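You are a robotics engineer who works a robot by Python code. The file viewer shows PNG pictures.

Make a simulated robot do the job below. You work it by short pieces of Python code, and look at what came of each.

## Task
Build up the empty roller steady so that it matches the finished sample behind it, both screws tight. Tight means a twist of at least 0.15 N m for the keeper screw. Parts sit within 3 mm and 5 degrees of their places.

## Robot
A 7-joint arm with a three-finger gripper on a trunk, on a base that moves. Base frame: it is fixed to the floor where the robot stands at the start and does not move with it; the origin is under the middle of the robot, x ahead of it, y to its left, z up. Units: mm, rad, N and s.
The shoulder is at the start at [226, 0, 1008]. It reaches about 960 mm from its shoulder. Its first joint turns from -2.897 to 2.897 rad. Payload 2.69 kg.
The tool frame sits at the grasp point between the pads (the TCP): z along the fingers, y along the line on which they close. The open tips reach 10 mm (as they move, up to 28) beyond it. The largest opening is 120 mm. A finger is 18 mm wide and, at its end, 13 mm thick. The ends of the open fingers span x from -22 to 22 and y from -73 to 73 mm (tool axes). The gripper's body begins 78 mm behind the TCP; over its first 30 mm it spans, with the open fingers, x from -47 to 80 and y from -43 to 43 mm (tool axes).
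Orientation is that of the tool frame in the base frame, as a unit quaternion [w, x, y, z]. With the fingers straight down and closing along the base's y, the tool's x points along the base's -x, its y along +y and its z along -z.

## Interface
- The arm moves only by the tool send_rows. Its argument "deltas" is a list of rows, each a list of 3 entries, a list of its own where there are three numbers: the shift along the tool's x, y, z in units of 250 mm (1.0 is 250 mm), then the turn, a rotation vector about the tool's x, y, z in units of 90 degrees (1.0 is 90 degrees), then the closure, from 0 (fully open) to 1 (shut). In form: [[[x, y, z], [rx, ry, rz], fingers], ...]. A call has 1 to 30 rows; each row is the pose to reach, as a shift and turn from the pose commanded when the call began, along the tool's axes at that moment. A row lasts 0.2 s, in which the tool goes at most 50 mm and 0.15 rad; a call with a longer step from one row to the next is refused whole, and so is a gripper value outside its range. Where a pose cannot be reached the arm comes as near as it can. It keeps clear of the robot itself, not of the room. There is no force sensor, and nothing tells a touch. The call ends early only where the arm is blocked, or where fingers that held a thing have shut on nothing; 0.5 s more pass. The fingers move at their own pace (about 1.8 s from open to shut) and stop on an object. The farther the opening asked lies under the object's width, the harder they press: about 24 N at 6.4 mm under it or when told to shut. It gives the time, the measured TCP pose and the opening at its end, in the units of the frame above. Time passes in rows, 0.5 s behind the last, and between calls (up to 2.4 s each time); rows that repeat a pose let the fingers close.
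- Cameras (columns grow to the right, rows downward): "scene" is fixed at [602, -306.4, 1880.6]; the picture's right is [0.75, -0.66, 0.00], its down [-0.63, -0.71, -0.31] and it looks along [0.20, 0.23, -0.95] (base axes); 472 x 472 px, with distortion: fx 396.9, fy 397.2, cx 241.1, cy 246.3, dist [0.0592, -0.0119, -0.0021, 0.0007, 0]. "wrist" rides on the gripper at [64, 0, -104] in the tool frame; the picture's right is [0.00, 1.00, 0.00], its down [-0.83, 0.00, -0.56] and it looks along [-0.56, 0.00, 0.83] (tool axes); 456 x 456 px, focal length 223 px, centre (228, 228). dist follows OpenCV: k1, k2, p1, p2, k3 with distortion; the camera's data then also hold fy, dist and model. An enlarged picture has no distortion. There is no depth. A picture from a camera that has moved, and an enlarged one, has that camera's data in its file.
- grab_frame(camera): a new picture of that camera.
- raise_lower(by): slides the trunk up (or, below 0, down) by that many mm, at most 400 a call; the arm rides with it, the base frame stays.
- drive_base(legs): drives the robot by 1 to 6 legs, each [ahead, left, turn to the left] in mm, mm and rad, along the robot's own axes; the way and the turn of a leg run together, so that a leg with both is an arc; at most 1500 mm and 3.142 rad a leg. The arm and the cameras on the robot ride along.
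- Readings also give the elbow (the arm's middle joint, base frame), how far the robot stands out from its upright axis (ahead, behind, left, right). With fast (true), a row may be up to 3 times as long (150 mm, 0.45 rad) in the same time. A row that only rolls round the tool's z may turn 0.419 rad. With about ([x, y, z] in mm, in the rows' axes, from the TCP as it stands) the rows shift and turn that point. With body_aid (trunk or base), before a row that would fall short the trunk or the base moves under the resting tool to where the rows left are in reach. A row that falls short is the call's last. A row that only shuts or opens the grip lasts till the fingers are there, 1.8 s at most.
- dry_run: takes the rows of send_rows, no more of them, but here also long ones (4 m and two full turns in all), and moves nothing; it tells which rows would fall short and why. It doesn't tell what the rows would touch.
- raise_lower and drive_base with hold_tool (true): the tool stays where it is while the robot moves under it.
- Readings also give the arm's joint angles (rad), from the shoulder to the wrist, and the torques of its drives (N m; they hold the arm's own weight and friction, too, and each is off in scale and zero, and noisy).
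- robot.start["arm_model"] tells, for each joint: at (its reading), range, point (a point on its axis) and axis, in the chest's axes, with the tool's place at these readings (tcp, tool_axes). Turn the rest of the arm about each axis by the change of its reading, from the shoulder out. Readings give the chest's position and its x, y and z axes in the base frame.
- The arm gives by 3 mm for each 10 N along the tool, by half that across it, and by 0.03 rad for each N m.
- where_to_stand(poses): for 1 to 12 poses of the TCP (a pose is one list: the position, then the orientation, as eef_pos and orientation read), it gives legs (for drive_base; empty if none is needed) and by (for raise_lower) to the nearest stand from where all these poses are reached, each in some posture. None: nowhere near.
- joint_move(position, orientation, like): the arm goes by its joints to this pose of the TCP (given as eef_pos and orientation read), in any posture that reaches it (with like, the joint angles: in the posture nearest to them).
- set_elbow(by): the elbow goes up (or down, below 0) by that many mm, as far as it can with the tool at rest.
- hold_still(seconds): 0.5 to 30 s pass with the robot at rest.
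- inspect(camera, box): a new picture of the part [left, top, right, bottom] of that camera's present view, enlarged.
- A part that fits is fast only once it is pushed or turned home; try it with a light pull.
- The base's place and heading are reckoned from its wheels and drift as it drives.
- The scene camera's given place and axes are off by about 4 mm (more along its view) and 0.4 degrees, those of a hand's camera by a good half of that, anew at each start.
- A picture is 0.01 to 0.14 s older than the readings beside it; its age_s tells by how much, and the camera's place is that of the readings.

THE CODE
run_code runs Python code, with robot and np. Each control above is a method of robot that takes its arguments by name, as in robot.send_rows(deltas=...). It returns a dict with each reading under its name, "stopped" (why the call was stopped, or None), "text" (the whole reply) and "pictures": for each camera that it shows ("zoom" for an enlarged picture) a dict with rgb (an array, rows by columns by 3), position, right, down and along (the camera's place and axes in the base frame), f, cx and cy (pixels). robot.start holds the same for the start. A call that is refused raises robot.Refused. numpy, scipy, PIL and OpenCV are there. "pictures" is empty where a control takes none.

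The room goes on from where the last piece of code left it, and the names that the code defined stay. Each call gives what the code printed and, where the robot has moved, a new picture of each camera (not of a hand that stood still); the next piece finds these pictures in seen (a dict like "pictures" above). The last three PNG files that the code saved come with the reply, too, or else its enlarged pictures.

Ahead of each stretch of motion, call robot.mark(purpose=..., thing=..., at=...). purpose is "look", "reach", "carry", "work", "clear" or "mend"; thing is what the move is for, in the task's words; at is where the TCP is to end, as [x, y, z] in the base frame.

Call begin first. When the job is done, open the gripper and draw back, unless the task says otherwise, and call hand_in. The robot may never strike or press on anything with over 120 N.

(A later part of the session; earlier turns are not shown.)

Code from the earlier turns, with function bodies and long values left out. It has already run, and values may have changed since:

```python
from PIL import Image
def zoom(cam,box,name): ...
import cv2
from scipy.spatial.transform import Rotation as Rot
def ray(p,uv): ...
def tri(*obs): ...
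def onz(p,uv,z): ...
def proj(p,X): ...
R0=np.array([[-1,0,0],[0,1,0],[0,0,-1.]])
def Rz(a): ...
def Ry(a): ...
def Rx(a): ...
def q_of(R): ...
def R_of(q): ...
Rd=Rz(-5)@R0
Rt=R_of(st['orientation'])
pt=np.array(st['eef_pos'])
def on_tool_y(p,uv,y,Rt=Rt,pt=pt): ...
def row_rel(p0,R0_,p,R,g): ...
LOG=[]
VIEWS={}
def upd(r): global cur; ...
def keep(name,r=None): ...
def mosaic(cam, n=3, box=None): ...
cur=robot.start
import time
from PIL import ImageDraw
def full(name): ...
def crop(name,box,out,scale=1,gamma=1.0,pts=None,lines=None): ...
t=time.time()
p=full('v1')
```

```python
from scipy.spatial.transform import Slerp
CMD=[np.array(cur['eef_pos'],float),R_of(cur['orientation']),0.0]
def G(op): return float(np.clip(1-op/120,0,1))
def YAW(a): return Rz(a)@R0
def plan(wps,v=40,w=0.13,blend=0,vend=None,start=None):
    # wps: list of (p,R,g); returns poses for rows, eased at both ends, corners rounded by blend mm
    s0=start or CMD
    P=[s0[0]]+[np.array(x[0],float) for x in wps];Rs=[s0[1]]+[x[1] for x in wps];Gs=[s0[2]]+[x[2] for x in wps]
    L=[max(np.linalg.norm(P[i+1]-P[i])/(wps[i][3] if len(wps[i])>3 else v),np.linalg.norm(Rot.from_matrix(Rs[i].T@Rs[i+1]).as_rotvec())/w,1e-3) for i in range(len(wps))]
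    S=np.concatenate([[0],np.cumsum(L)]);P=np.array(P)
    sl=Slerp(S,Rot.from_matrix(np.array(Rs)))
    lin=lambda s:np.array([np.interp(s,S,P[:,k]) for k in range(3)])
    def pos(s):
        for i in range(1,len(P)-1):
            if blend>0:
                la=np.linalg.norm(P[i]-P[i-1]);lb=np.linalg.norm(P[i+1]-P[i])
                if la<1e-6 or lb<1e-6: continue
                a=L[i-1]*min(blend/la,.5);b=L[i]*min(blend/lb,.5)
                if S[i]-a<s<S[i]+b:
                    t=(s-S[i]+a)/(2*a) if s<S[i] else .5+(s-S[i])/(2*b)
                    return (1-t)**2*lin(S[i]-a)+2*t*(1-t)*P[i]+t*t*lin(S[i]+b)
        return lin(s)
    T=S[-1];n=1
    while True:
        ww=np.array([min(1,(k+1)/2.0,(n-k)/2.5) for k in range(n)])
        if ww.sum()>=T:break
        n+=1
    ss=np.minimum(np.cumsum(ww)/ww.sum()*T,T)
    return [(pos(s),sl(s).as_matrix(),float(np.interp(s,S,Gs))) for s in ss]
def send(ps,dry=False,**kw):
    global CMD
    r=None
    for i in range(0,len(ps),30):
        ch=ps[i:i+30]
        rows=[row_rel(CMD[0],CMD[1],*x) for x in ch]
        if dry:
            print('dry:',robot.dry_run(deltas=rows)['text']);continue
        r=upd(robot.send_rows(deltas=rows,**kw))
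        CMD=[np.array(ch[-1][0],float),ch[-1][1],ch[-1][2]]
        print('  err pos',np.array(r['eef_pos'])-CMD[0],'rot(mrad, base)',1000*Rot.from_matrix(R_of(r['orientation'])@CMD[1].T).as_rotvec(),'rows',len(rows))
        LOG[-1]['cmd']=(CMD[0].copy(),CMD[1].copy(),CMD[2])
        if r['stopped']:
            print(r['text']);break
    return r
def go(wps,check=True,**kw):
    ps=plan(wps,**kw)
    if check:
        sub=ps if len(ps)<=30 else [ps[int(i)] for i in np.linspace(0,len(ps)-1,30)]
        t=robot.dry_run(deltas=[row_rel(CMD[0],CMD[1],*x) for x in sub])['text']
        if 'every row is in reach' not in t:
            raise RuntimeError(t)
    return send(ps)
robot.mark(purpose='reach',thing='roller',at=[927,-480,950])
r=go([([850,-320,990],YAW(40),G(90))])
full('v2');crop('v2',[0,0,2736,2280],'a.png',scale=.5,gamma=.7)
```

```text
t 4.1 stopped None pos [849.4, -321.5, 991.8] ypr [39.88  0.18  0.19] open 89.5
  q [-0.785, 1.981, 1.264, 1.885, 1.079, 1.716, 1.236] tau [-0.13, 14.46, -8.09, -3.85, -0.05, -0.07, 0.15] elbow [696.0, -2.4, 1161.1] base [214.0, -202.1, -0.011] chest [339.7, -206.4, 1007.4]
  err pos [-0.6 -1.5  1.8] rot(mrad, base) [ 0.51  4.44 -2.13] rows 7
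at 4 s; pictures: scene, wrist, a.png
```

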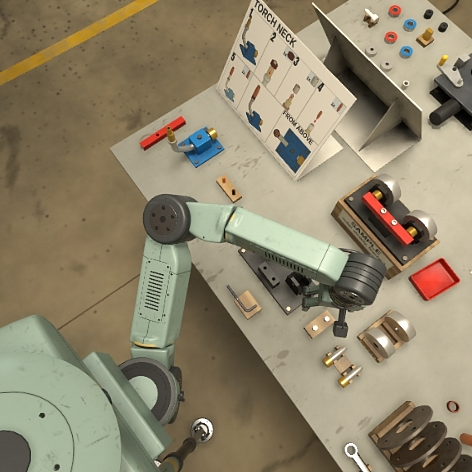

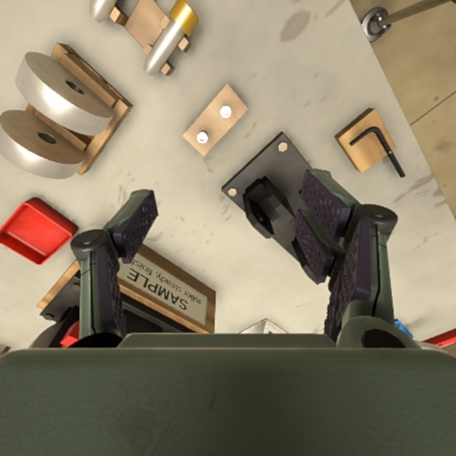

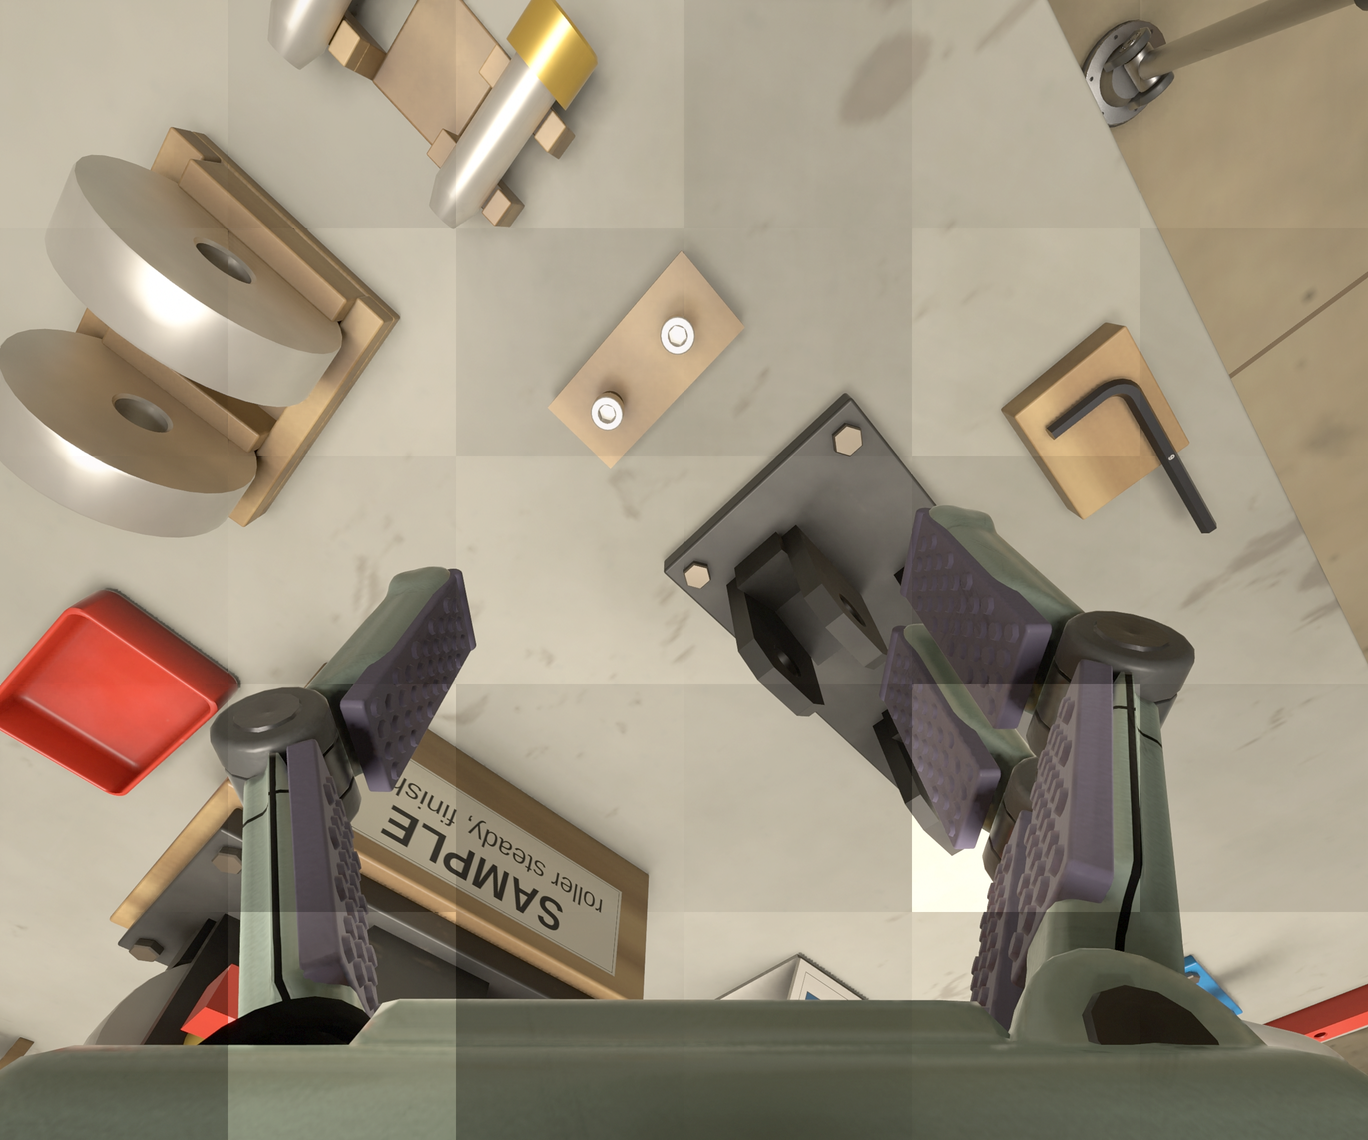

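```python
v1,v2=VIEWS['v1'],VIEWS['v2']
H=lambda u,v:(2*u,2*v)
for n,a,b in [('roller hole',(95,676),(224,263)),('screw1',(300,524),(677,335)),('boltNR',(467.5,486),(848,440)),('boltFR',(482,640),(697,576)),('keyblk far R',(552,372),(1018,414)),('keyblk far L',(687,384),(1084,518)),('keyblk near L',(697,263),(1190,441)),('keyblk near R',(549,249),(1125,326)),('key dot',(685,289.5),(1171,457)),('scrblk',(273,474),(683,251)),('scrblk',(356,479),(745,327))]:
    print(n,tri((v1,H(*a)),(v2,H(*b))))
for v in (v1,v2): print(v['Rt'].T@(v['position']-v['tcp']),1000*v['Rt'].T@v['right'],1000*v['Rt'].T@v['along'])
```

```text
roller hole (array([ 908.6 , -477.95,  826.67]), [0.84, 0.84])
screw1 (array([ 826.61, -343.83,  812.47]), [0.61, 0.61])
boltNR (array([ 811.55, -260.11,  799.02]), [0.16, 0.16])
boltFR (array([ 902.09, -268.45,  798.99]), [0.2, 0.2])
keyblk far R (array([ 758.12, -211.52,  797.11]), [0.59, 0.59])
keyblk far L (array([ 764.45, -148.1 ,  795.9 ]), [0.03, 0.03])
keyblk near L (array([ 715.58, -143.75,  796.13]), [0.31, 0.31])
keyblk near R (array([ 710.31, -207.17,  796.46]), [0.12, 0.12])
key dot (array([ 725.64, -148.76,  802.94]), [0.31, 0.31])
scrblk (array([ 805.4 , -358.95,  796.24]), [0.19, 0.19])
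scrblk (array([ 809.92, -321.98,  787.64]), [1.07, 1.07])
[  62.89   -0.39 -105.53] [   2.5  1000.01    1.5 ] [-554.85    0.18  831.91]
[  61.99   -0.78 -107.01] [  4.94 999.94  -0.04] [-556.03    2.82  831.11]
at 4 s; pictures: none, as the robot has not moved
```

```python
robot.mark(purpose='reach',thing='roller',at=[923.5,-479.3,935])
r=go([([923.5,-479.3,935],YAW(85),G(54))])
full('v3');crop('v3',[0,0,2736,2280],'a.png',scale=.5,gamma=.7)
```

```text
t 6.2 stopped None pos [921.8, -479.6, 935.2] ypr [84.73  0.01  0.16] open 53.9
  q [-0.272, 1.958, 1.571, 1.48, 1.183, 1.604, 0.436] tau [0.86, 19.84, -8.17, -3.69, -0.19, 0.02, 0.16] elbow [768.4, -152.4, 1144.9] base [213.9, -202.1, -0.011] chest [339.7, -206.5, 1007.8]
  err pos [-1.7 -0.3  0.2] rot(mrad, base) [ 0.12  2.83 -4.67] rows 8
at 6 s; pictures: scene, wrist, a.png
```

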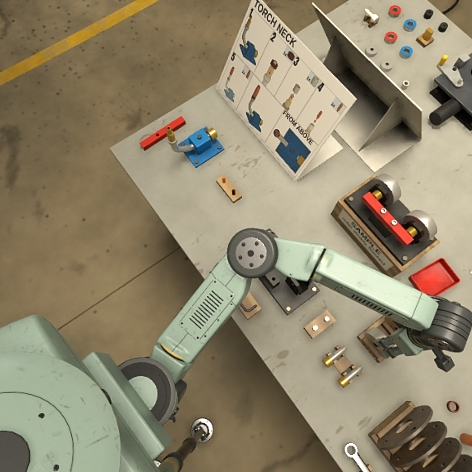

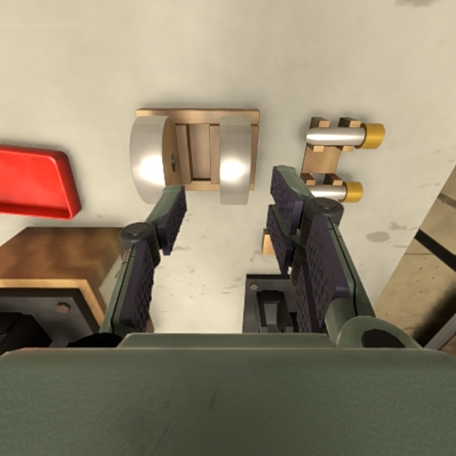

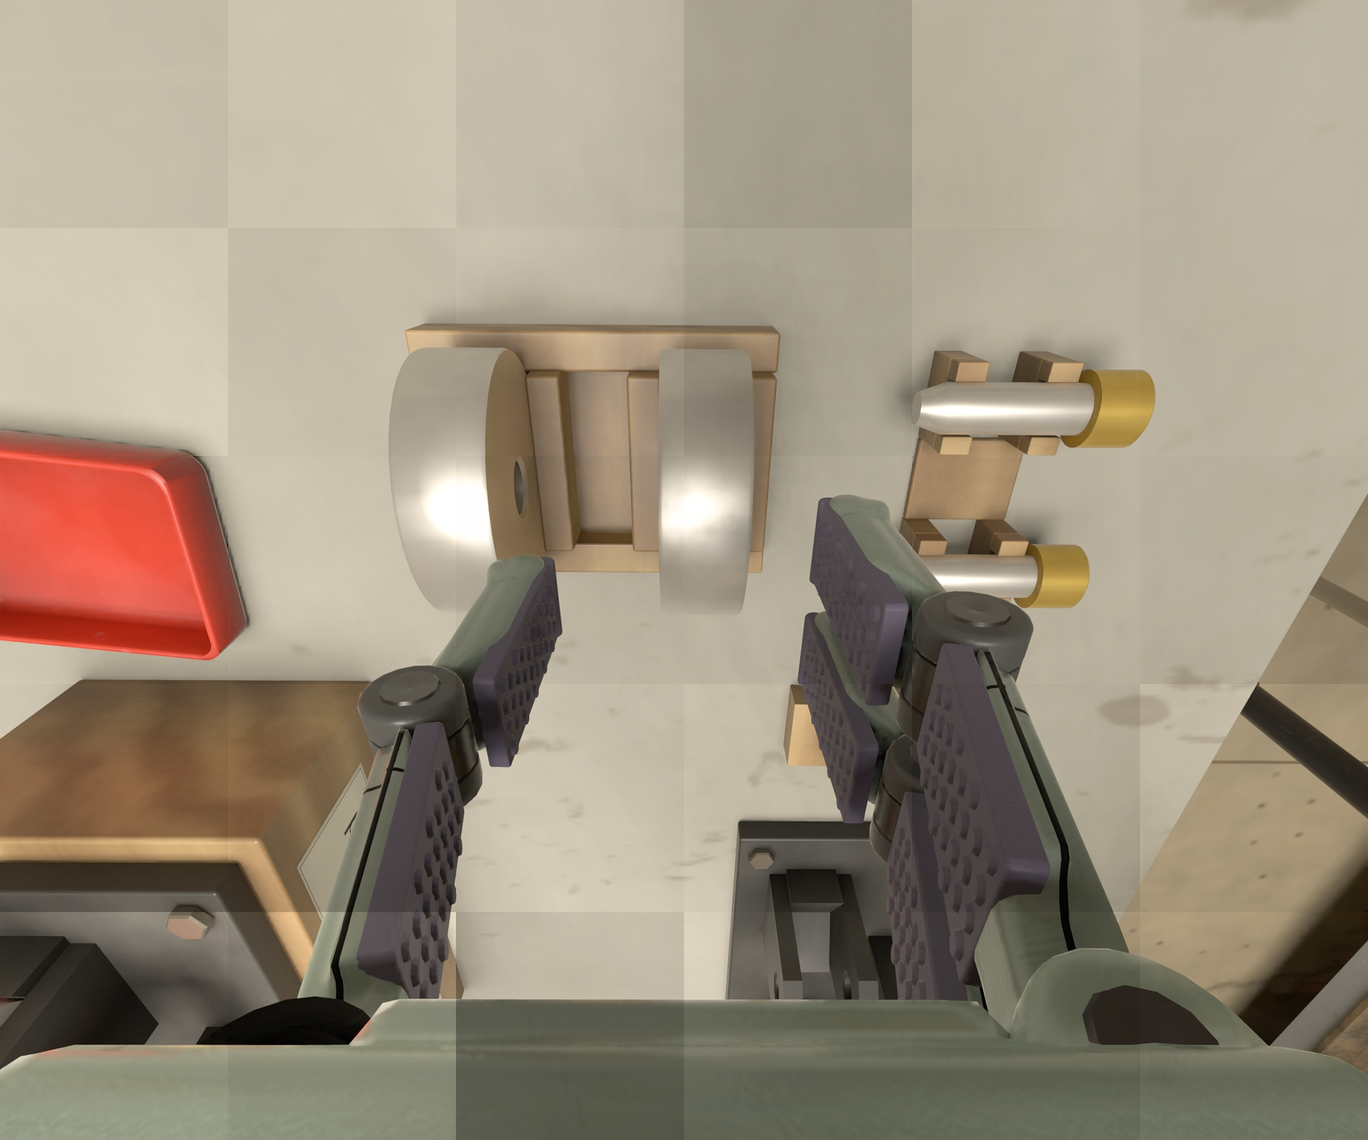

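```python
v3=VIEWS['v3']
for v in (v1,v2,v3): print(v['Rt'].T@(v['position']-v['tcp']),1000*v['Rt'].T@v['right'],1000*v['Rt'].T@v['along'])
for v in (v2,v3): print('vs cmd',v['cmd'][1].T@(v['position']-v['cmd'][0]),1000*v['cmd'][1].T@v['right'],1000*v['cmd'][1].T@v['along'])
OBS={}
def add(n,**kw):
    for k,uv in kw.items(): OBS.setdefault(n,{})[k]=np.array(uv,float)*2
def sheet(items,out,h=30,s=4,cols=6,gamma=.7):
    tiles=[]
    for n,k in items:
        uv=OBS[n][k];im=VIEWS[k]['rgb']
        M=np.array([[s,0,-(uv[0]-.5-h)*s-.5],[0,s,-(uv[1]-.5-h)*s-.5]])
        t=cv2.warpAffine(im,M,(2*h*s,2*h*s),flags=cv2.INTER_CUBIC)
        t=t.astype(float);lo,hi=np.percentile(t,0.5),np.percentile(t,99.5);t=np.clip((t-lo)/(hi-lo+1e-6),0,1)
        t=Image.fromarray((255*t**gamma).astype(np.uint8));d=ImageDraw.Draw(t);c=h*s
        d.line([c-6,c,c+6,c],fill=(255,0,0));d.line([c,c-6,c,c+6],fill=(255,0,0));d.text((3,3),n+' '+k,fill=(0,0,255));d.rectangle([0,0,2*c-1,2*c-1],outline=(0,0,0))
        tiles.append(np.array(t))
    while len(tiles)%cols: tiles.append(tiles[0]*0)
    Image.fromarray(np.vstack([np.hstack(tiles[i:i+cols]) for i in range(0,len(tiles),cols)])).save(out)
add('boltFR',v1=(481.7,639.7),v2=(697,576),v3=(762,859.5))
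add('boltNR',v1=(467.3,486.3),v2=(848,440))
add('keydot',v1=(685,289.5),v2=(1171,457))
add('kbFR',v1=(552,372),v2=(1018,414))
add('kbFL',v1=(687,384),v2=(1084,518))
add('screw1',v1=(300,524),v2=(677,335))
add('sbNR',v1=(273,474),v2=(683,251))
add('sbFL',v2=(612,468),v3=(788,766))
add('sbFR',v2=(548,407),v3=(795,703))
add('sampbolt',v2=(226,861),v3=(186,924))
add('rrNL',v1=(211,631),v2=(389,319),v3=(762,572))
add('rrNR',v1=(50,624),v2=(172,128),v3=(779,333))
add('post',v1=(160,497),v2=(557,157),v3=(999,555))
add('postb',v1=(157,475),v2=(535,133),v3=(1000,541))
add('stain',v1=(271,272),v2=(885,78),v3=(1134,710))
items=[(n,k) for n in OBS for k in OBS[n]]
sheet(items,'a.png')
crop('v1',[0,800,520,1200],'b.png',scale=2.5,gamma=.7)
crop('v2',[500,0,1250,500],'c.png',scale=1.8,gamma=.7)
```

```text
[  62.89   -0.39 -105.53] [   2.5  1000.01    1.5 ] [-554.85    0.18  831.91]
[  61.99   -0.78 -107.01] [  4.94 999.94  -0.04] [-556.03    2.82  831.11]
[  62.4    -1.64 -105.  ] [  6.23 999.96  -1.27] [-554.42    4.47  832.24]
vs cmd [  63.09   -1.76 -109.  ] [  2.8  999.94  -3.3 ] [-553.48    4.34  832.8 ]
vs cmd [  62.84    0.02 -105.2 ] [  1.56 999.97  -4.1 ] [-554.34    4.23  832.3 ]
at 6 s; pictures: a.png, b.png, c.png
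```

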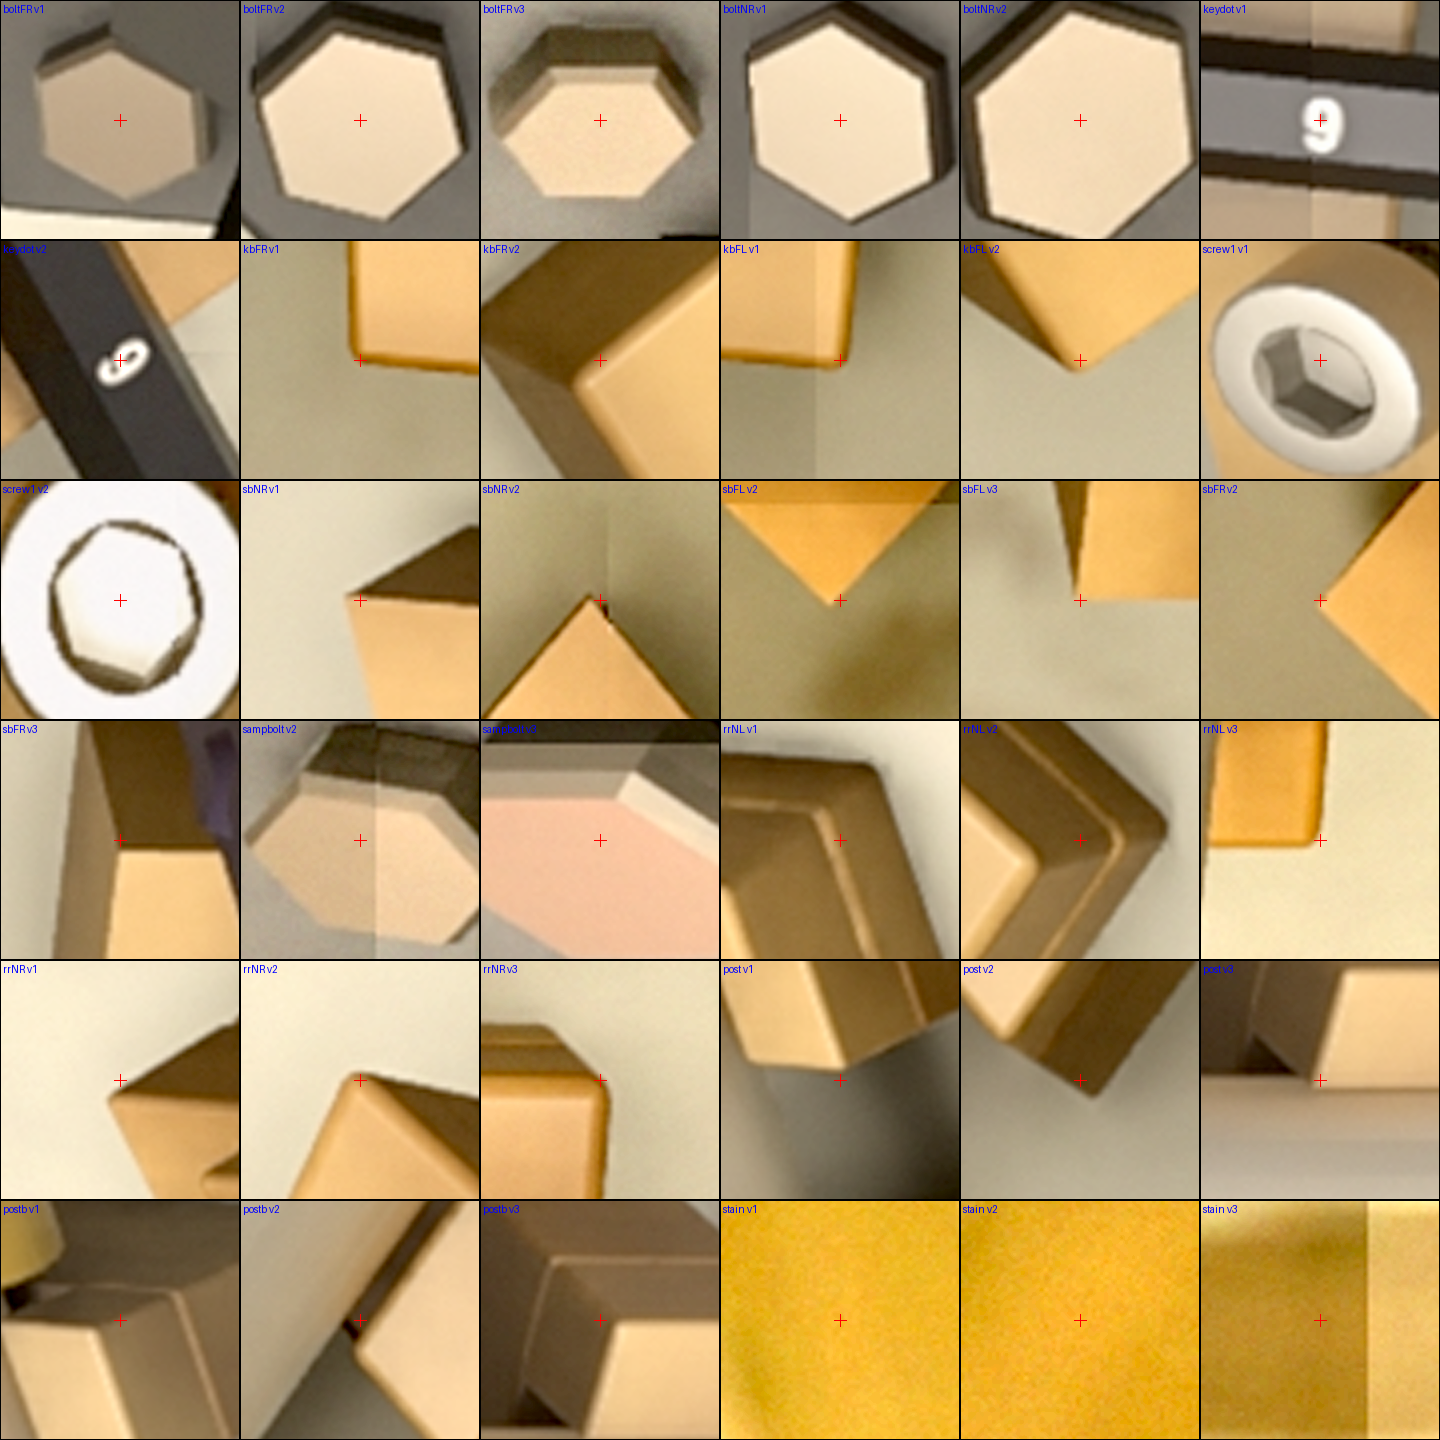

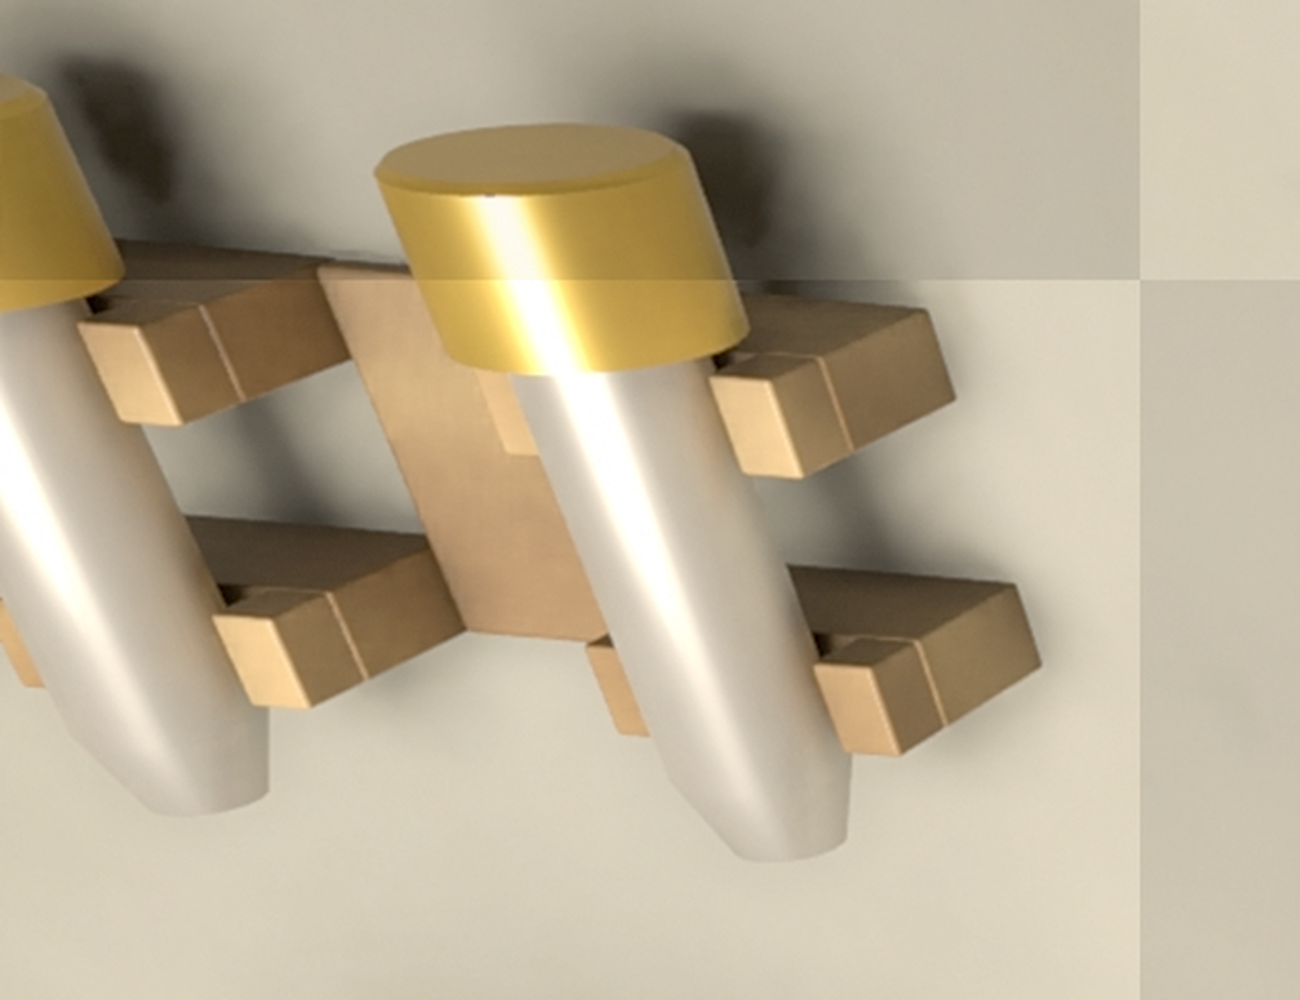

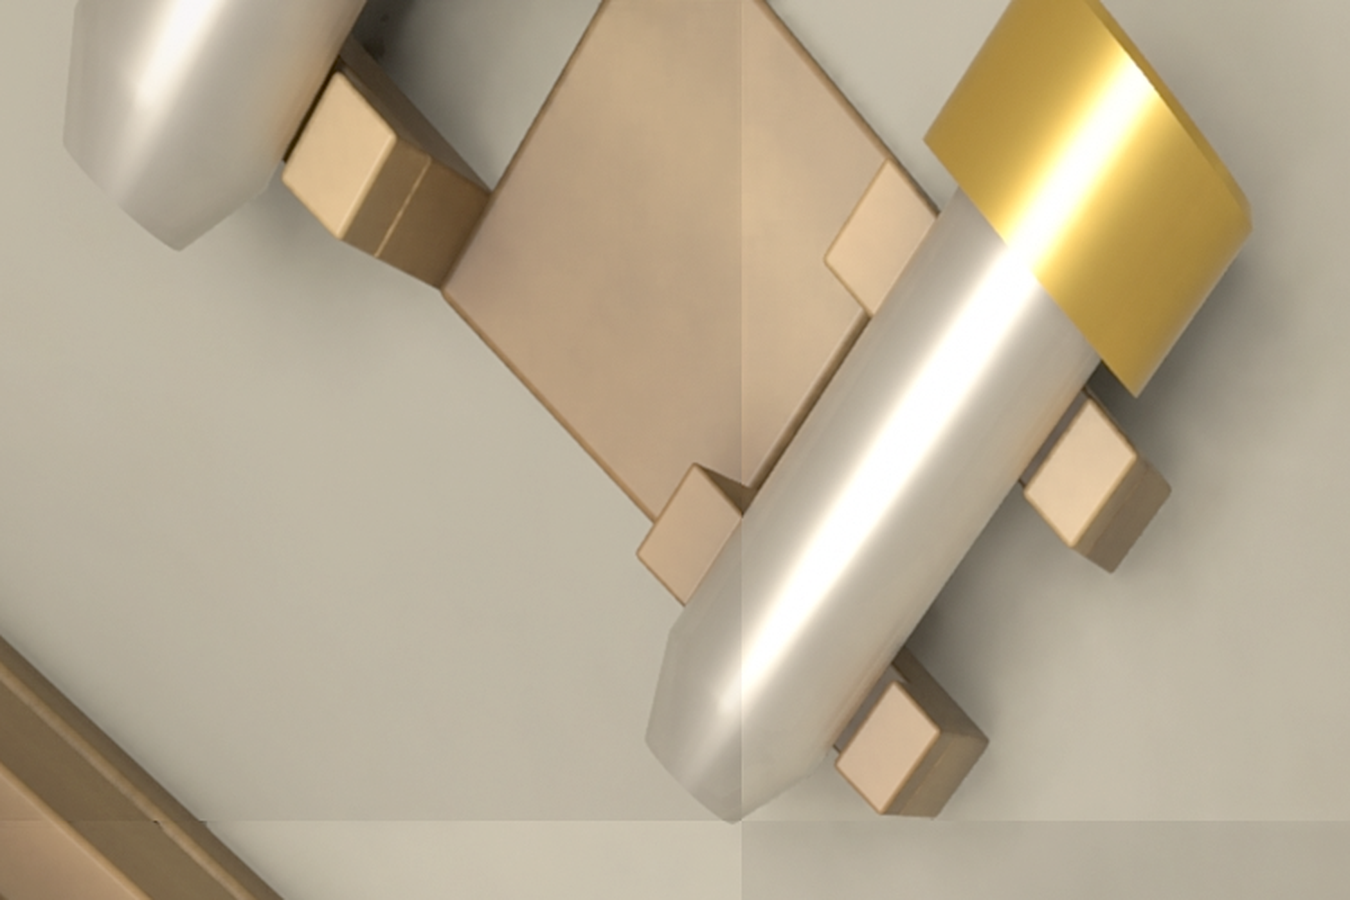

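```python
crop('v3',[1760,660,2360,1260],'a.png',scale=2,gamma=.7)
crop('v3',[1400,1560,1900,2020],'b.png',scale=2.5,gamma=.5)
crop('v3',[900,620,1900,1700],'c.png',scale=1.25,gamma=.7)
```

```text
at 6 s; pictures: a.png, b.png, c.png
```

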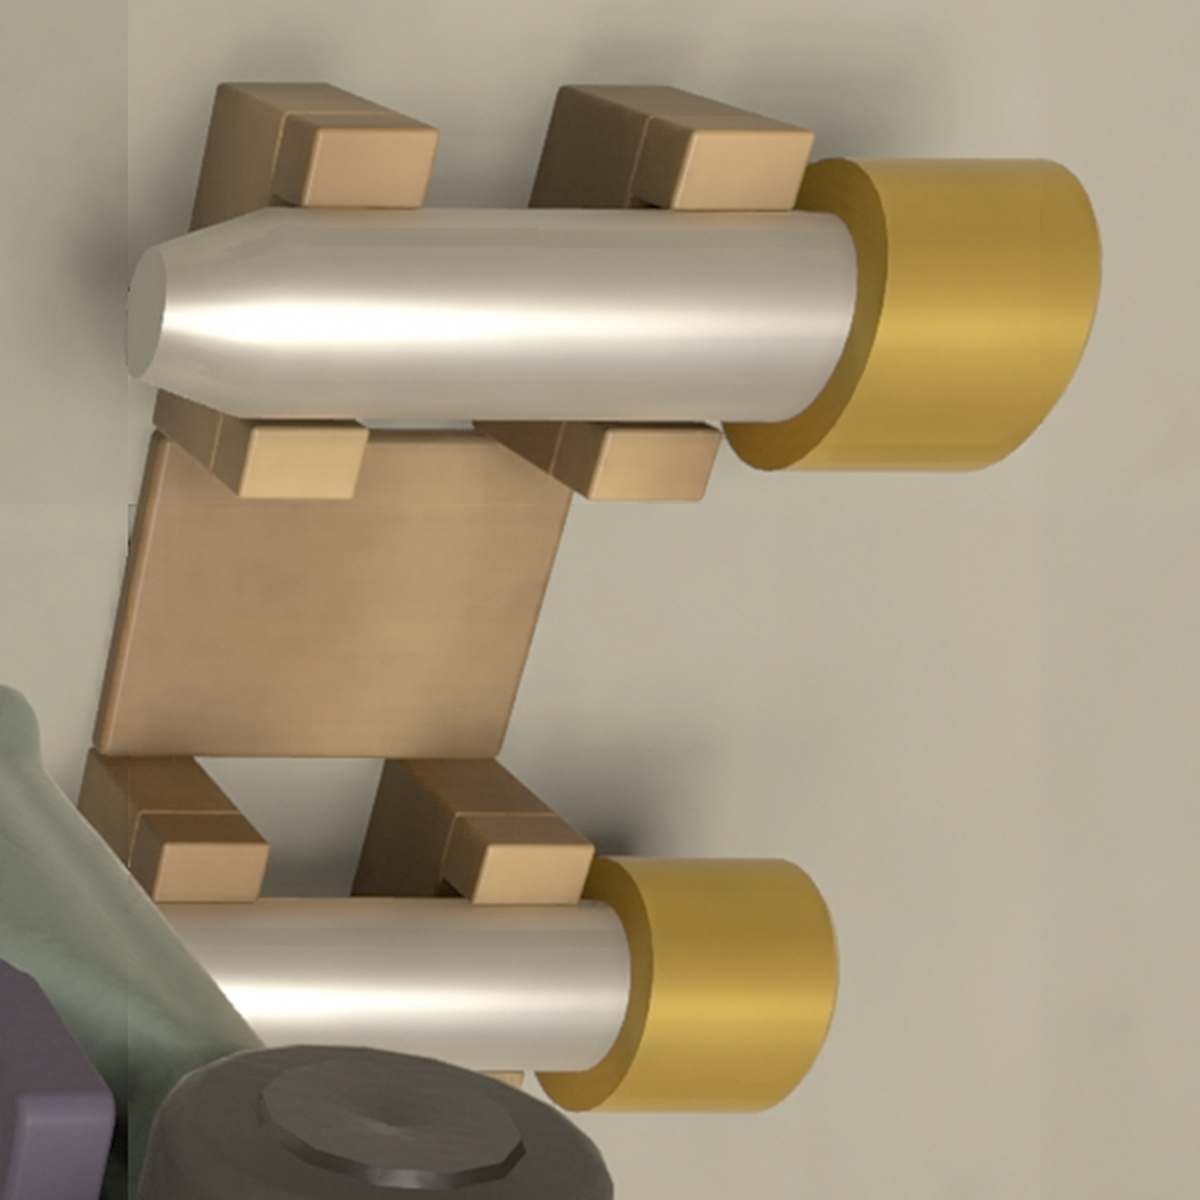

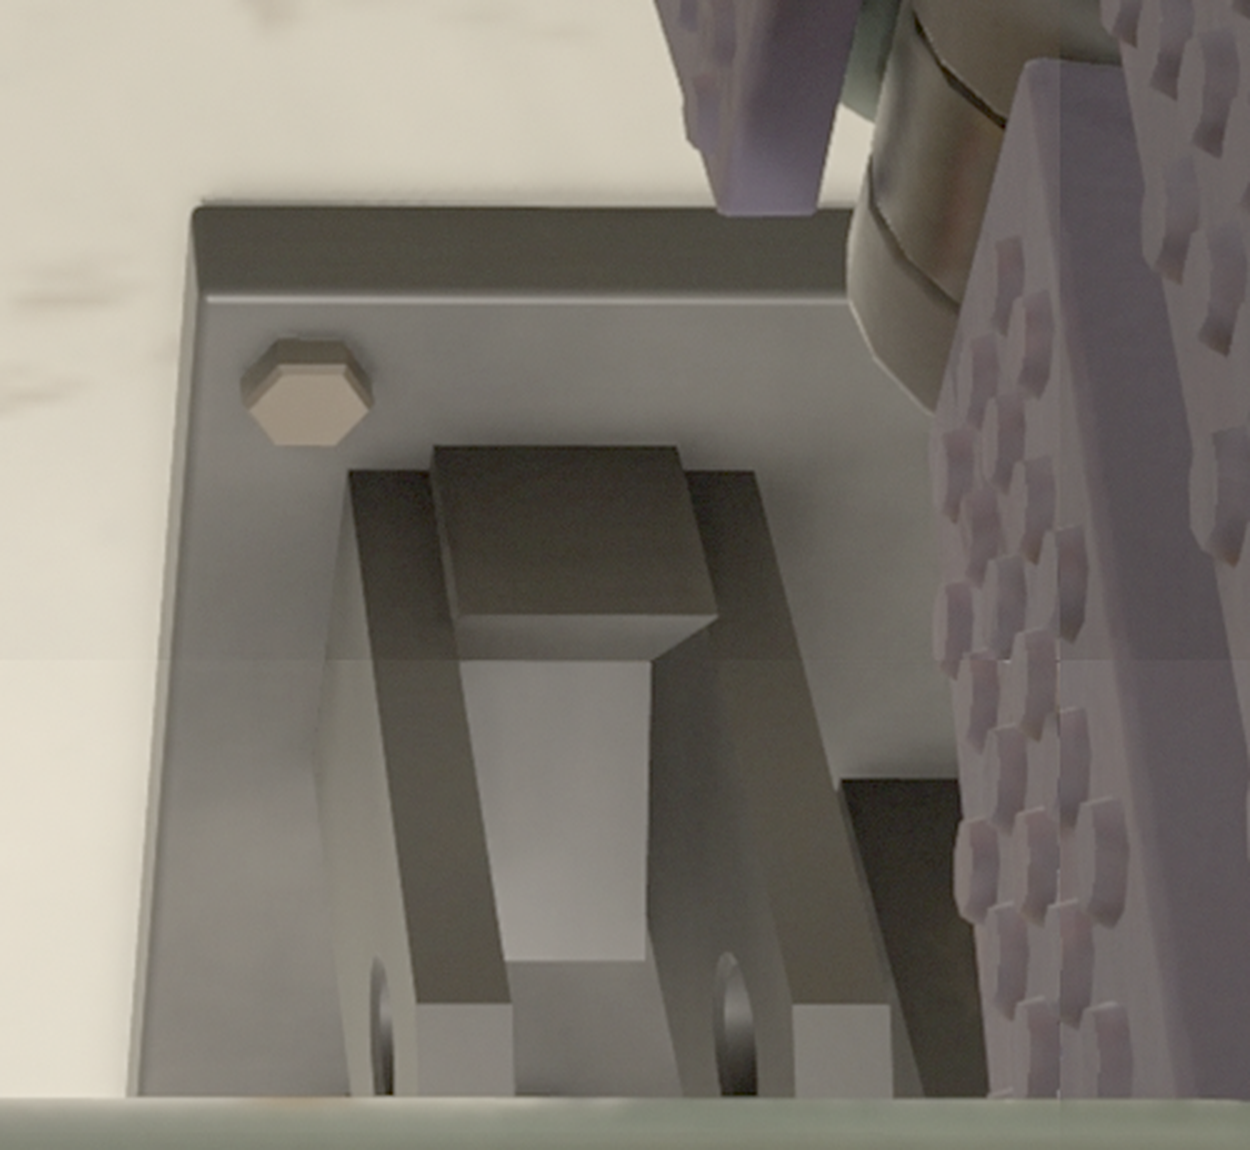

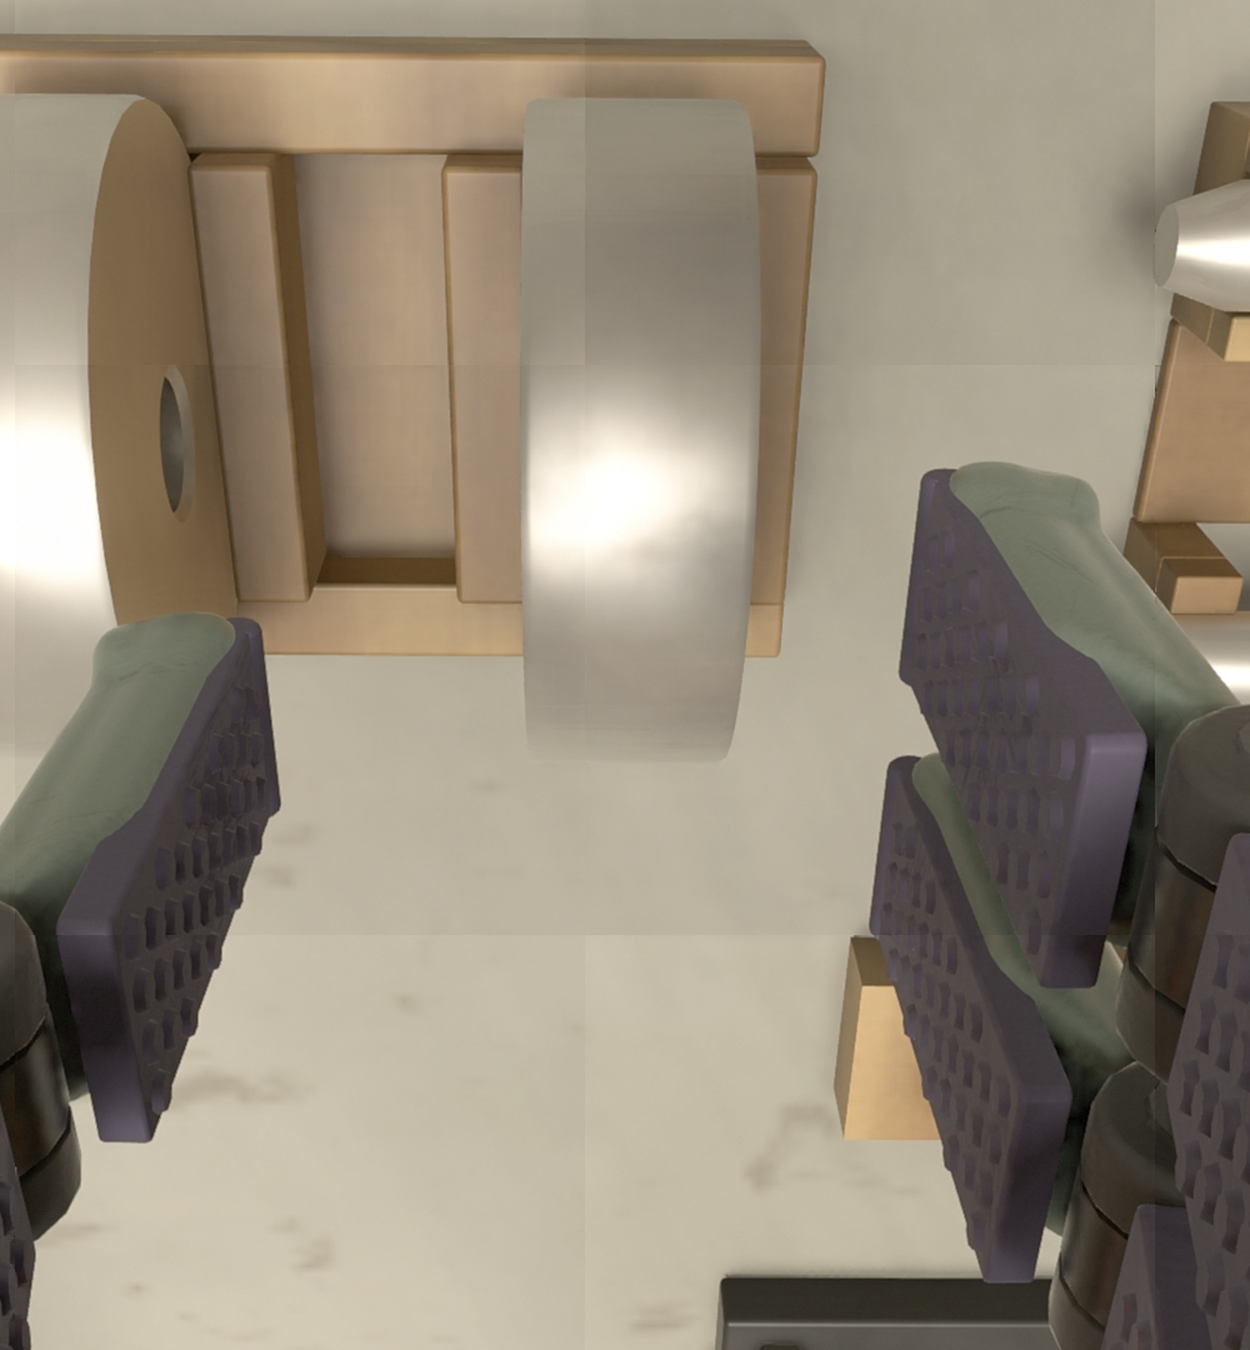

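```python
from scipy.optimize import least_squares
corr={'boltFR':dict(v1=(-.25,1.2),v2=(.3,1.5),v3=(0,5)),'boltNR':dict(v1=(.3,.5),v2=(1.2,2)),'keydot':dict(v1=(.5,1),v2=(1,.5)),'screw1':dict(v1=(-1.2,5.2),v2=(1.5,1.8)),
'sbNR':dict(v1=(-3.8,-1),v2=(-2.5,-1.2)),'sbFL':dict(v2=(-2.5,1.8),v3=(-.8,.2)),'sbFR':dict(v2=(-.2,1),v3=(-.2,2.2)),'kbFR':dict(v1=(-2,1),v2=(-6.5,6)),'kbFL':dict(v1=(1.5,2.2),v2=(-.5,3.5))}
OBS={n:{k:OBS[n][k]+np.array(d) for k,d in c.items()} for n,c in corr.items()}
def addc(view,org,s,**kw):
    for n,uv in kw.items(): OBS.setdefault(n,{})[view]=np.array(org)+np.array(uv)/s
addc('v1',(0,800),2.5,A_hl=(757,426.5),A_tl=(858,710),B_hl=(131,373),B_tl=(262,661))
addc('v2',(500,0),1.8,A_hl=(1080,472),A_tl=(888,747.5),A_tr=(689.5,534),A_hr=(879.5,238),B_tl=(339,155.5))
addc('v3',(1760,660),2,B_tl=(303,463),B_hl=(654.5,465),A_tr=(210.5,872),A_hr=(533.5,874))
# steady model points: fork points named {R|L}{face 1..4}{o|i}{b|s|t}
addc('v1',(850,880),1.5,blkNRt=(510,243),blkNLt=(940,280),blkFRt=(506,386),blkFLt=(923,420),blkNRb=(537,159),blkNLb=(924,193),holeR=(602,324),holeL=(837.5,343.5),
 R1ob=(238,358),R1os=(164,515),R1is=(467,541),R1ot=(218,551),R1it=(387,564),R2ot=(220,604),R2it=(388,616),R2is=(468,589),
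 R3os=(181,706),R3is=(465,725),R3ot=(234,741),R3it=(392,751),R4ot=(237,785),R4it=(393,797),R4os=(185,747),R4is=(466,767),
 L1ob=(1180,436),L1is=(938,577),L1os=(1230,599),L1it=(1009,612),L1ot=(1173,625),L2it=(1003,662),L2ot=(1164,674),L2is=(932,624),
 L3is=(911,757),L3os=(1186,777),L3it=(978,795),L3ot=(1131,805),L4it=(973,838),L4ot=(1124,849),L4is=(906,798),L4os=(1177,818),
 R1h=(326,500),R3h=(336,684),L1h=(1078,559),L3h=(1042,736),boltNL=(1315,242),boltFL=(1208,678))
addc('v3',(1400,1560),2.5,R4ob=(349,470),R1ob=(754,472),R4os=(416,1002),R3os=(511,1003),R2os=(793,1004),R1os=(890,1005),blkFRb=(841,778))
SP=dict(x0=834,y0=-160,yaw=-5.2,zp=793,bu=12,bw=32,zb=835,s=18,d=60,u1=30,u2=40,u3=72,u4=82,cw=22,zs=855,tw=12,zt=865,zh=843,un=-12,uf=78,wb=103,zbolt=798)
def smodel(S):
    M={}
    for sd,sg in (('L',1),('R',-1)):
        for fn,u in (('N',-S['bu']),('F',S['bu'])):
            M['blk'+fn+sd+'t']=(u,sg*S['bw'],S['zb']);M['blk'+fn+sd+'b']=(u,sg*S['bw'],S['zp'])
        M['hole'+sd]=(0,sg*S['s'],S['zb'])
        M['boltN'+sd]=(S['un'],sg*S['wb'],S['zbolt']);M['boltF'+sd]=(S['uf'],sg*S['wb'],S['zbolt'])
        for f in '1234':
            u=S['u'+f];M[sd+f+'h']=(u,sg*S['d'],S['zh'])
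            for io,s2 in (('o',1),('i',-1)):
                M[sd+f+io+'b']=(u,sg*(S['d']+s2*S['cw']),S['zp']);M[sd+f+io+'s']=(u,sg*(S['d']+s2*S['cw']),S['zs']);M[sd+f+io+'t']=(u,sg*(S['d']+s2*S['tw']),S['zt'])
    Rr=Rz(S['yaw']);o=np.array([S['x0'],S['y0'],0])
    return {k:o+Rr@np.array(v,float) for k,v in M.items()}
def camR(p):
    U,_,Vt=np.linalg.svd(np.array([p['right'],p['down'],p['along']]).T);return U@Vt
def corrected(p,he,dv=None):
    R=camR(p);q=dict(p);e=np.array(he)+(0 if dv is None else dv)
    q['position']=np.array(p['position'])+R@e[:3];R=R@Rot.from_rotvec(e[3:6]/1000).as_matrix()
    q['right'],q['down'],q['along']=R.T;return q
def BA(views,sp=.3,sr=1.0,spx=.8,verbose=True):
    global SP,HE,CV,PTS
    keys=list(SP);mk=smodel(SP)
    free=[n for n in OBS if n not in mk and sum(k in views for k in OBS[n])>=2]
    X0=[tri(*[(VIEWS[k],uv) for k,uv in OBS[n].items() if k in views])[0] for n in free]
    x0=np.concatenate([np.zeros(6+6*len(views)),[SP[k] for k in keys],np.ravel(X0)])
    def unpack(x):
        he=x[:6];dv=x[6:6+6*len(views)].reshape(-1,6);o=6+6*len(views)
        S=dict(zip(keys,x[o:o+len(keys)]));P=smodel(S);P.update(zip(free,x[o+len(keys):].reshape(-1,3)))
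        return he,dv,S,P,{k:corrected(VIEWS[k],he,dv[i]) for i,k in enumerate(views)}
    lab=[(n,k) for n in OBS for k in OBS[n] if k in views and (n in mk or n in free)]
    def res(x):
        he,dv,S,P,C=unpack(x)
        r=[(proj(C[k],P[n])-OBS[n][k])/spx for n,k in lab]
        return np.concatenate(r+[he[:3]/2.5,he[3:]/4,(dv[:,:3]/sp).ravel(),(dv[:,3:]/sr).ravel()])
    s=least_squares(res,x0,loss='soft_l1',f_scale=2)
    HE,dv,SP,PTS,CV=unpack(s.x)
    sd=np.sqrt(np.diag(np.linalg.pinv(s.jac.T@s.jac)))
    rr=s.fun[:2*len(lab)].reshape(-1,2)*spx
    print('rms px',rr.std().round(2),'HE',HE,'sd',sd[:6])
    if verbose:
        print('dv',dv);print({k:round(float(v),2) for k,v in SP.items()});print('sd',dict(zip(keys,sd[6+6*len(views):].round(2).tolist())))
        for n in free:print(n,PTS[n],end='; ')
        print();print('worst',[(lab[i],rr[i].round(1)) for i in np.argsort(-np.linalg.norm(rr,axis=1))[:5]])
BA(['v1','v2','v3'],sp=.03,sr=.1,verbose=False)
BA(['v1','v2','v3'],sp=.5,sr=2)
```

```text
rms px 1.02 HE [  7.05  -3.84  -1.98  -4.35 -12.43  14.08] sd [0.9  1.69 2.48 1.27 1.44 2.16]
rms px 0.96 HE [ 0.51 -0.65 -0.42 -2.45 -1.48  0.03] sd [1.35 2.07 2.32 1.99 2.48 3.02]
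dv [[-0.11  0.11 -0.17 -0.15  0.65 -0.94]
 [ 0.23 -0.21  0.49 -0.38  2.17 -0.01]
 [-0.1   0.07 -0.31 -0.06 -4.24  0.95]]
{'x0': 831.66, 'y0': -158.92, 'yaw': -5.33, 'zp': 796.11, 'bu': 12.01, 'bw': 33.79, 'zb': 837.23, 's': 18.86, 'd': 61.55, 'u1': 29.57, 'u2': 38.68, 'u3': 64.97, 'u4': 73.76, 'cw': 23.84, 'zs': 857.78, 'tw': 12.93, 'zt': 867.52, 'zh': 848.21, 'un': -10.98, 'uf': 79.39, 'wb': 102.18, 'zbolt': 801.37}
sd {'x0': 1.38, 'y0': 1.02, 'yaw': 0.22, 'zp': 3.21, 'bu': 0.12, 'bw': 0.22, 'zb': 3.05, 's': 0.18, 'd': 0.35, 'u1': 0.24, 'u2': 0.29, 'u3': 0.41, 'u4': 0.45, 'cw': 0.15, 'zs': 2.95, 'tw': 0.09, 'zt': 2.93, 'zh': 2.99, 'un': 0.24, 'uf': 0.5, 'wb': 0.59, 'zbolt': 3.14}
keydot [ 725.63 -148.74  804.28]; screw1 [ 826.31 -342.69  816.57]; sbNR [ 804.94 -358.71  798.6 ]; sbFL [ 887.4  -330.44  798.69]; sbFR [ 883.99 -366.07  798.29]; kbFR [ 758.89 -211.66  798.16]; kbFL [ 764.74 -147.78  797.5 ]; A_hl [ 807.65 -414.27  808.26]; A_tl [ 837.25 -416.86  808.55]; B_hl [ 802.09 -473.25  808.53]; B_tl [ 831.67 -476.11  808.65]; A_tr [ 835.15 -439.75  808.55]; A_hr [ 805.65 -436.96  808.67]; 
worst [(('L1ob', 'v1'), array([-7., -2.])), (('R1ob', 'v1'), array([7., 0.])), (('R4ob', 'v3'), array([-0.7,  3.2])), (('R1ob', 'v3'), array([-0.2,  2.7])), (('L1it', 'v1'), array([1.7, 0.3]))]
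at 6 s; pictures: none, as the robot has not moved
```

```python
SP['cwb']=25
_sm=smodel
def smodel(S):
    M=_sm(S);Rr=Rz(S['yaw']);o=np.array([S['x0'],S['y0'],0])
    for sd,sg in (('L',1),('R',-1)):
        for f in '1234':
            for io,s2 in (('o',1),('i',-1)):
                M[sd+f+io+'b']=o+Rr@np.array([S['u'+f],sg*(S['d']+s2*S['cwb']),S['zp']])
    return M
BA(['v1','v2','v3'],sp=.5,sr=2)
c3=CV['v3'];c2=CV['v2'];c1=CV['v1']
print('near hole',tri((c1,H(95,676)),(c2,H(224,263))))
print('far hole',tri((c2,H(142,413)),(c3,(900+177/1.25,620+444/1.25))))
C=lambda u,v:(900+u/1.25,620+v/1.25)
Rt3=v3['cmd'][1];pt3=v3['tcp']
print('single',[on_tool_y(c3,C(*uv),-27,v3['Rt'],pt3) for uv in [(261,620),(281,812),(106,925),(152,1142)]])
print('dbl near',[on_tool_y(c3,C(*uv),27,v3['Rt'],pt3) for uv in [(921,471),(899,680),(1086,735),(1040,987)]])
print('dbl far',[on_tool_y(c3,C(*uv),27,v3['Rt'],pt3) for uv in [(887,759),(869,930),(1022,1090),(985,1282)]])
# roller silhouette in the plane across its axis
o,d1=ray(c3,C(640,99));_,d2=ray(c3,C(630,761))
half=np.arccos(d1@d2)/2;dm=(d1+d2)/np.linalg.norm(d1+d2)
for D in (80,82,84,86): print(D,o+dm*D/2/np.sin(half))
```

```text
rms px 0.45 HE [ 0.59 -1.17 -0.75 -1.46 -1.05  0.62] sd [1.34 2.1  2.35 1.91 2.42 3.01]
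dv [[-0.12  0.11 -0.12  0.12 -0.38 -1.02]
 [ 0.31 -0.23  0.45 -0.11  2.22  0.44]
 [-0.15  0.08 -0.34 -0.38 -2.05  0.71]]
{'x0': 830.56, 'y0': -159.0, 'yaw': -5.36, 'zp': 796.17, 'bu': 12.0, 'bw': 33.8, 'zb': 837.3, 's': 18.85, 'd': 61.52, 'u1': 29.76, 'u2': 38.86, 'u3': 65.15, 'u4': 73.96, 'cw': 23.76, 'zs': 857.4, 'tw': 12.93, 'zt': 867.21, 'zh': 847.87, 'un': -10.8, 'uf': 79.6, 'wb': 102.26, 'zbolt': 800.87, 'cwb': 25.77}
sd {'x0': 1.37, 'y0': 1.01, 'yaw': 0.22, 'zp': 3.22, 'bu': 0.12, 'bw': 0.22, 'zb': 3.08, 's': 0.18, 'd': 0.35, 'u1': 0.24, 'u2': 0.28, 'u3': 0.4, 'u4': 0.45, 'cw': 0.14, 'zs': 2.99, 'tw': 0.09, 'zt': 2.96, 'zh': 3.03, 'un': 0.22, 'uf': 0.5, 'wb': 0.59, 'zbolt': 3.18, 'cwb': 0.21}
keydot [ 724.61 -148.76  804.07]; screw1 [ 825.31 -342.99  816.05]; sbNR [ 803.87 -359.02  798.08]; sbFL [ 886.43 -330.78  798.2 ]; sbFR [ 883.02 -366.44  797.76]; kbFR [ 757.85 -211.75  797.83]; kbFL [ 763.75 -147.83  797.2 ]; A_hl [ 806.57 -414.69  807.7 ]; A_tl [ 836.22 -417.3   807.96]; B_hl [ 800.94 -473.84  807.92]; B_tl [ 830.61 -476.69  807.99]; A_tr [ 834.11 -440.24  807.95]; A_hr [ 804.53 -437.43  808.12]; 
worst [(('R2ot', 'v1'), array([ 1.6, -0.8])), (('L1it', 'v1'), array([1.5, 0.3])), (('blkFLt', 'v1'), array([-1.5, -0.3])), (('R3os', 'v1'), array([ 0. , -1.5])), (('R3it', 'v1'), array([0. , 1.3]))]
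near hole (array([ 905.91, -475.93,  829.53]), [0.55, 0.55])
far hole (array([ 974.3 , -482.14,  830.29]), [0.21, 0.21])
single [array([ 10.39, -27.  ,  19.88]), array([ -6.88, -27.  ,  19.3 ]), array([ 13.94, -27.  , -29.76]), array([ -2.3 , -27.  , -28.79])]
dbl near [array([18.43, 27.  , 32.74]), array([-0.18, 27.  , 31.69]), array([ 21.16,  27.  , -21.03]), array([  4.01,  27.  , -21.34])]
dbl far [array([-8.76, 27.  , 32.91]), array([-27.2 ,  27.  ,  31.97]), array([ -3.89,  27.  , -21.64]), array([-21.17,  27.  , -21.55])]
80 [ 916.55 -475.71  827.33]
82 [ 916.53 -474.01  822.  ]
84 [ 916.5  -472.32  816.67]
86 [ 916.48 -470.63  811.35]
at 6 s; pictures: none, as the robot has not moved
```

```python
def grip(op):
    return send([(CMD[0],CMD[1],G(op))])
YR=84.65
robot.mark(purpose='reach',thing='roller',at=[917,-476.5,881.5])
ps=plan([([917,-476.5,908],YAW(YR),G(50)),([917,-476.5,881.5],YAW(YR),G(44))],v=20,blend=10)
ps.append((ps[-1][0],ps[-1][1],G(10)))
r=send(ps)
full('v4');crop('v4',[0,0,2736,2280],'a.png',scale=.5,gamma=.7)
```

```text
t 8.5 stopped None pos [918.3, -477.1, 880.1] ypr [84.41  0.09  0.24] open 25.1
  q [-0.291, 1.897, 1.623, 1.562, 1.241, 1.525, 0.403] tau [0.04, 20.04, -9.02, -3.05, -0.1, -0.09, 0.22] elbow [779.0, -142.9, 1122.0] base [214.0, -202.2, -0.011] chest [339.7, -206.5, 1007.8]
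  err pos [ 1.3 -0.6 -1.4] rot(mrad, base) [-1.21  4.3  -4.21] rows 6
at 9 s; pictures: scene, wrist, a.png
```

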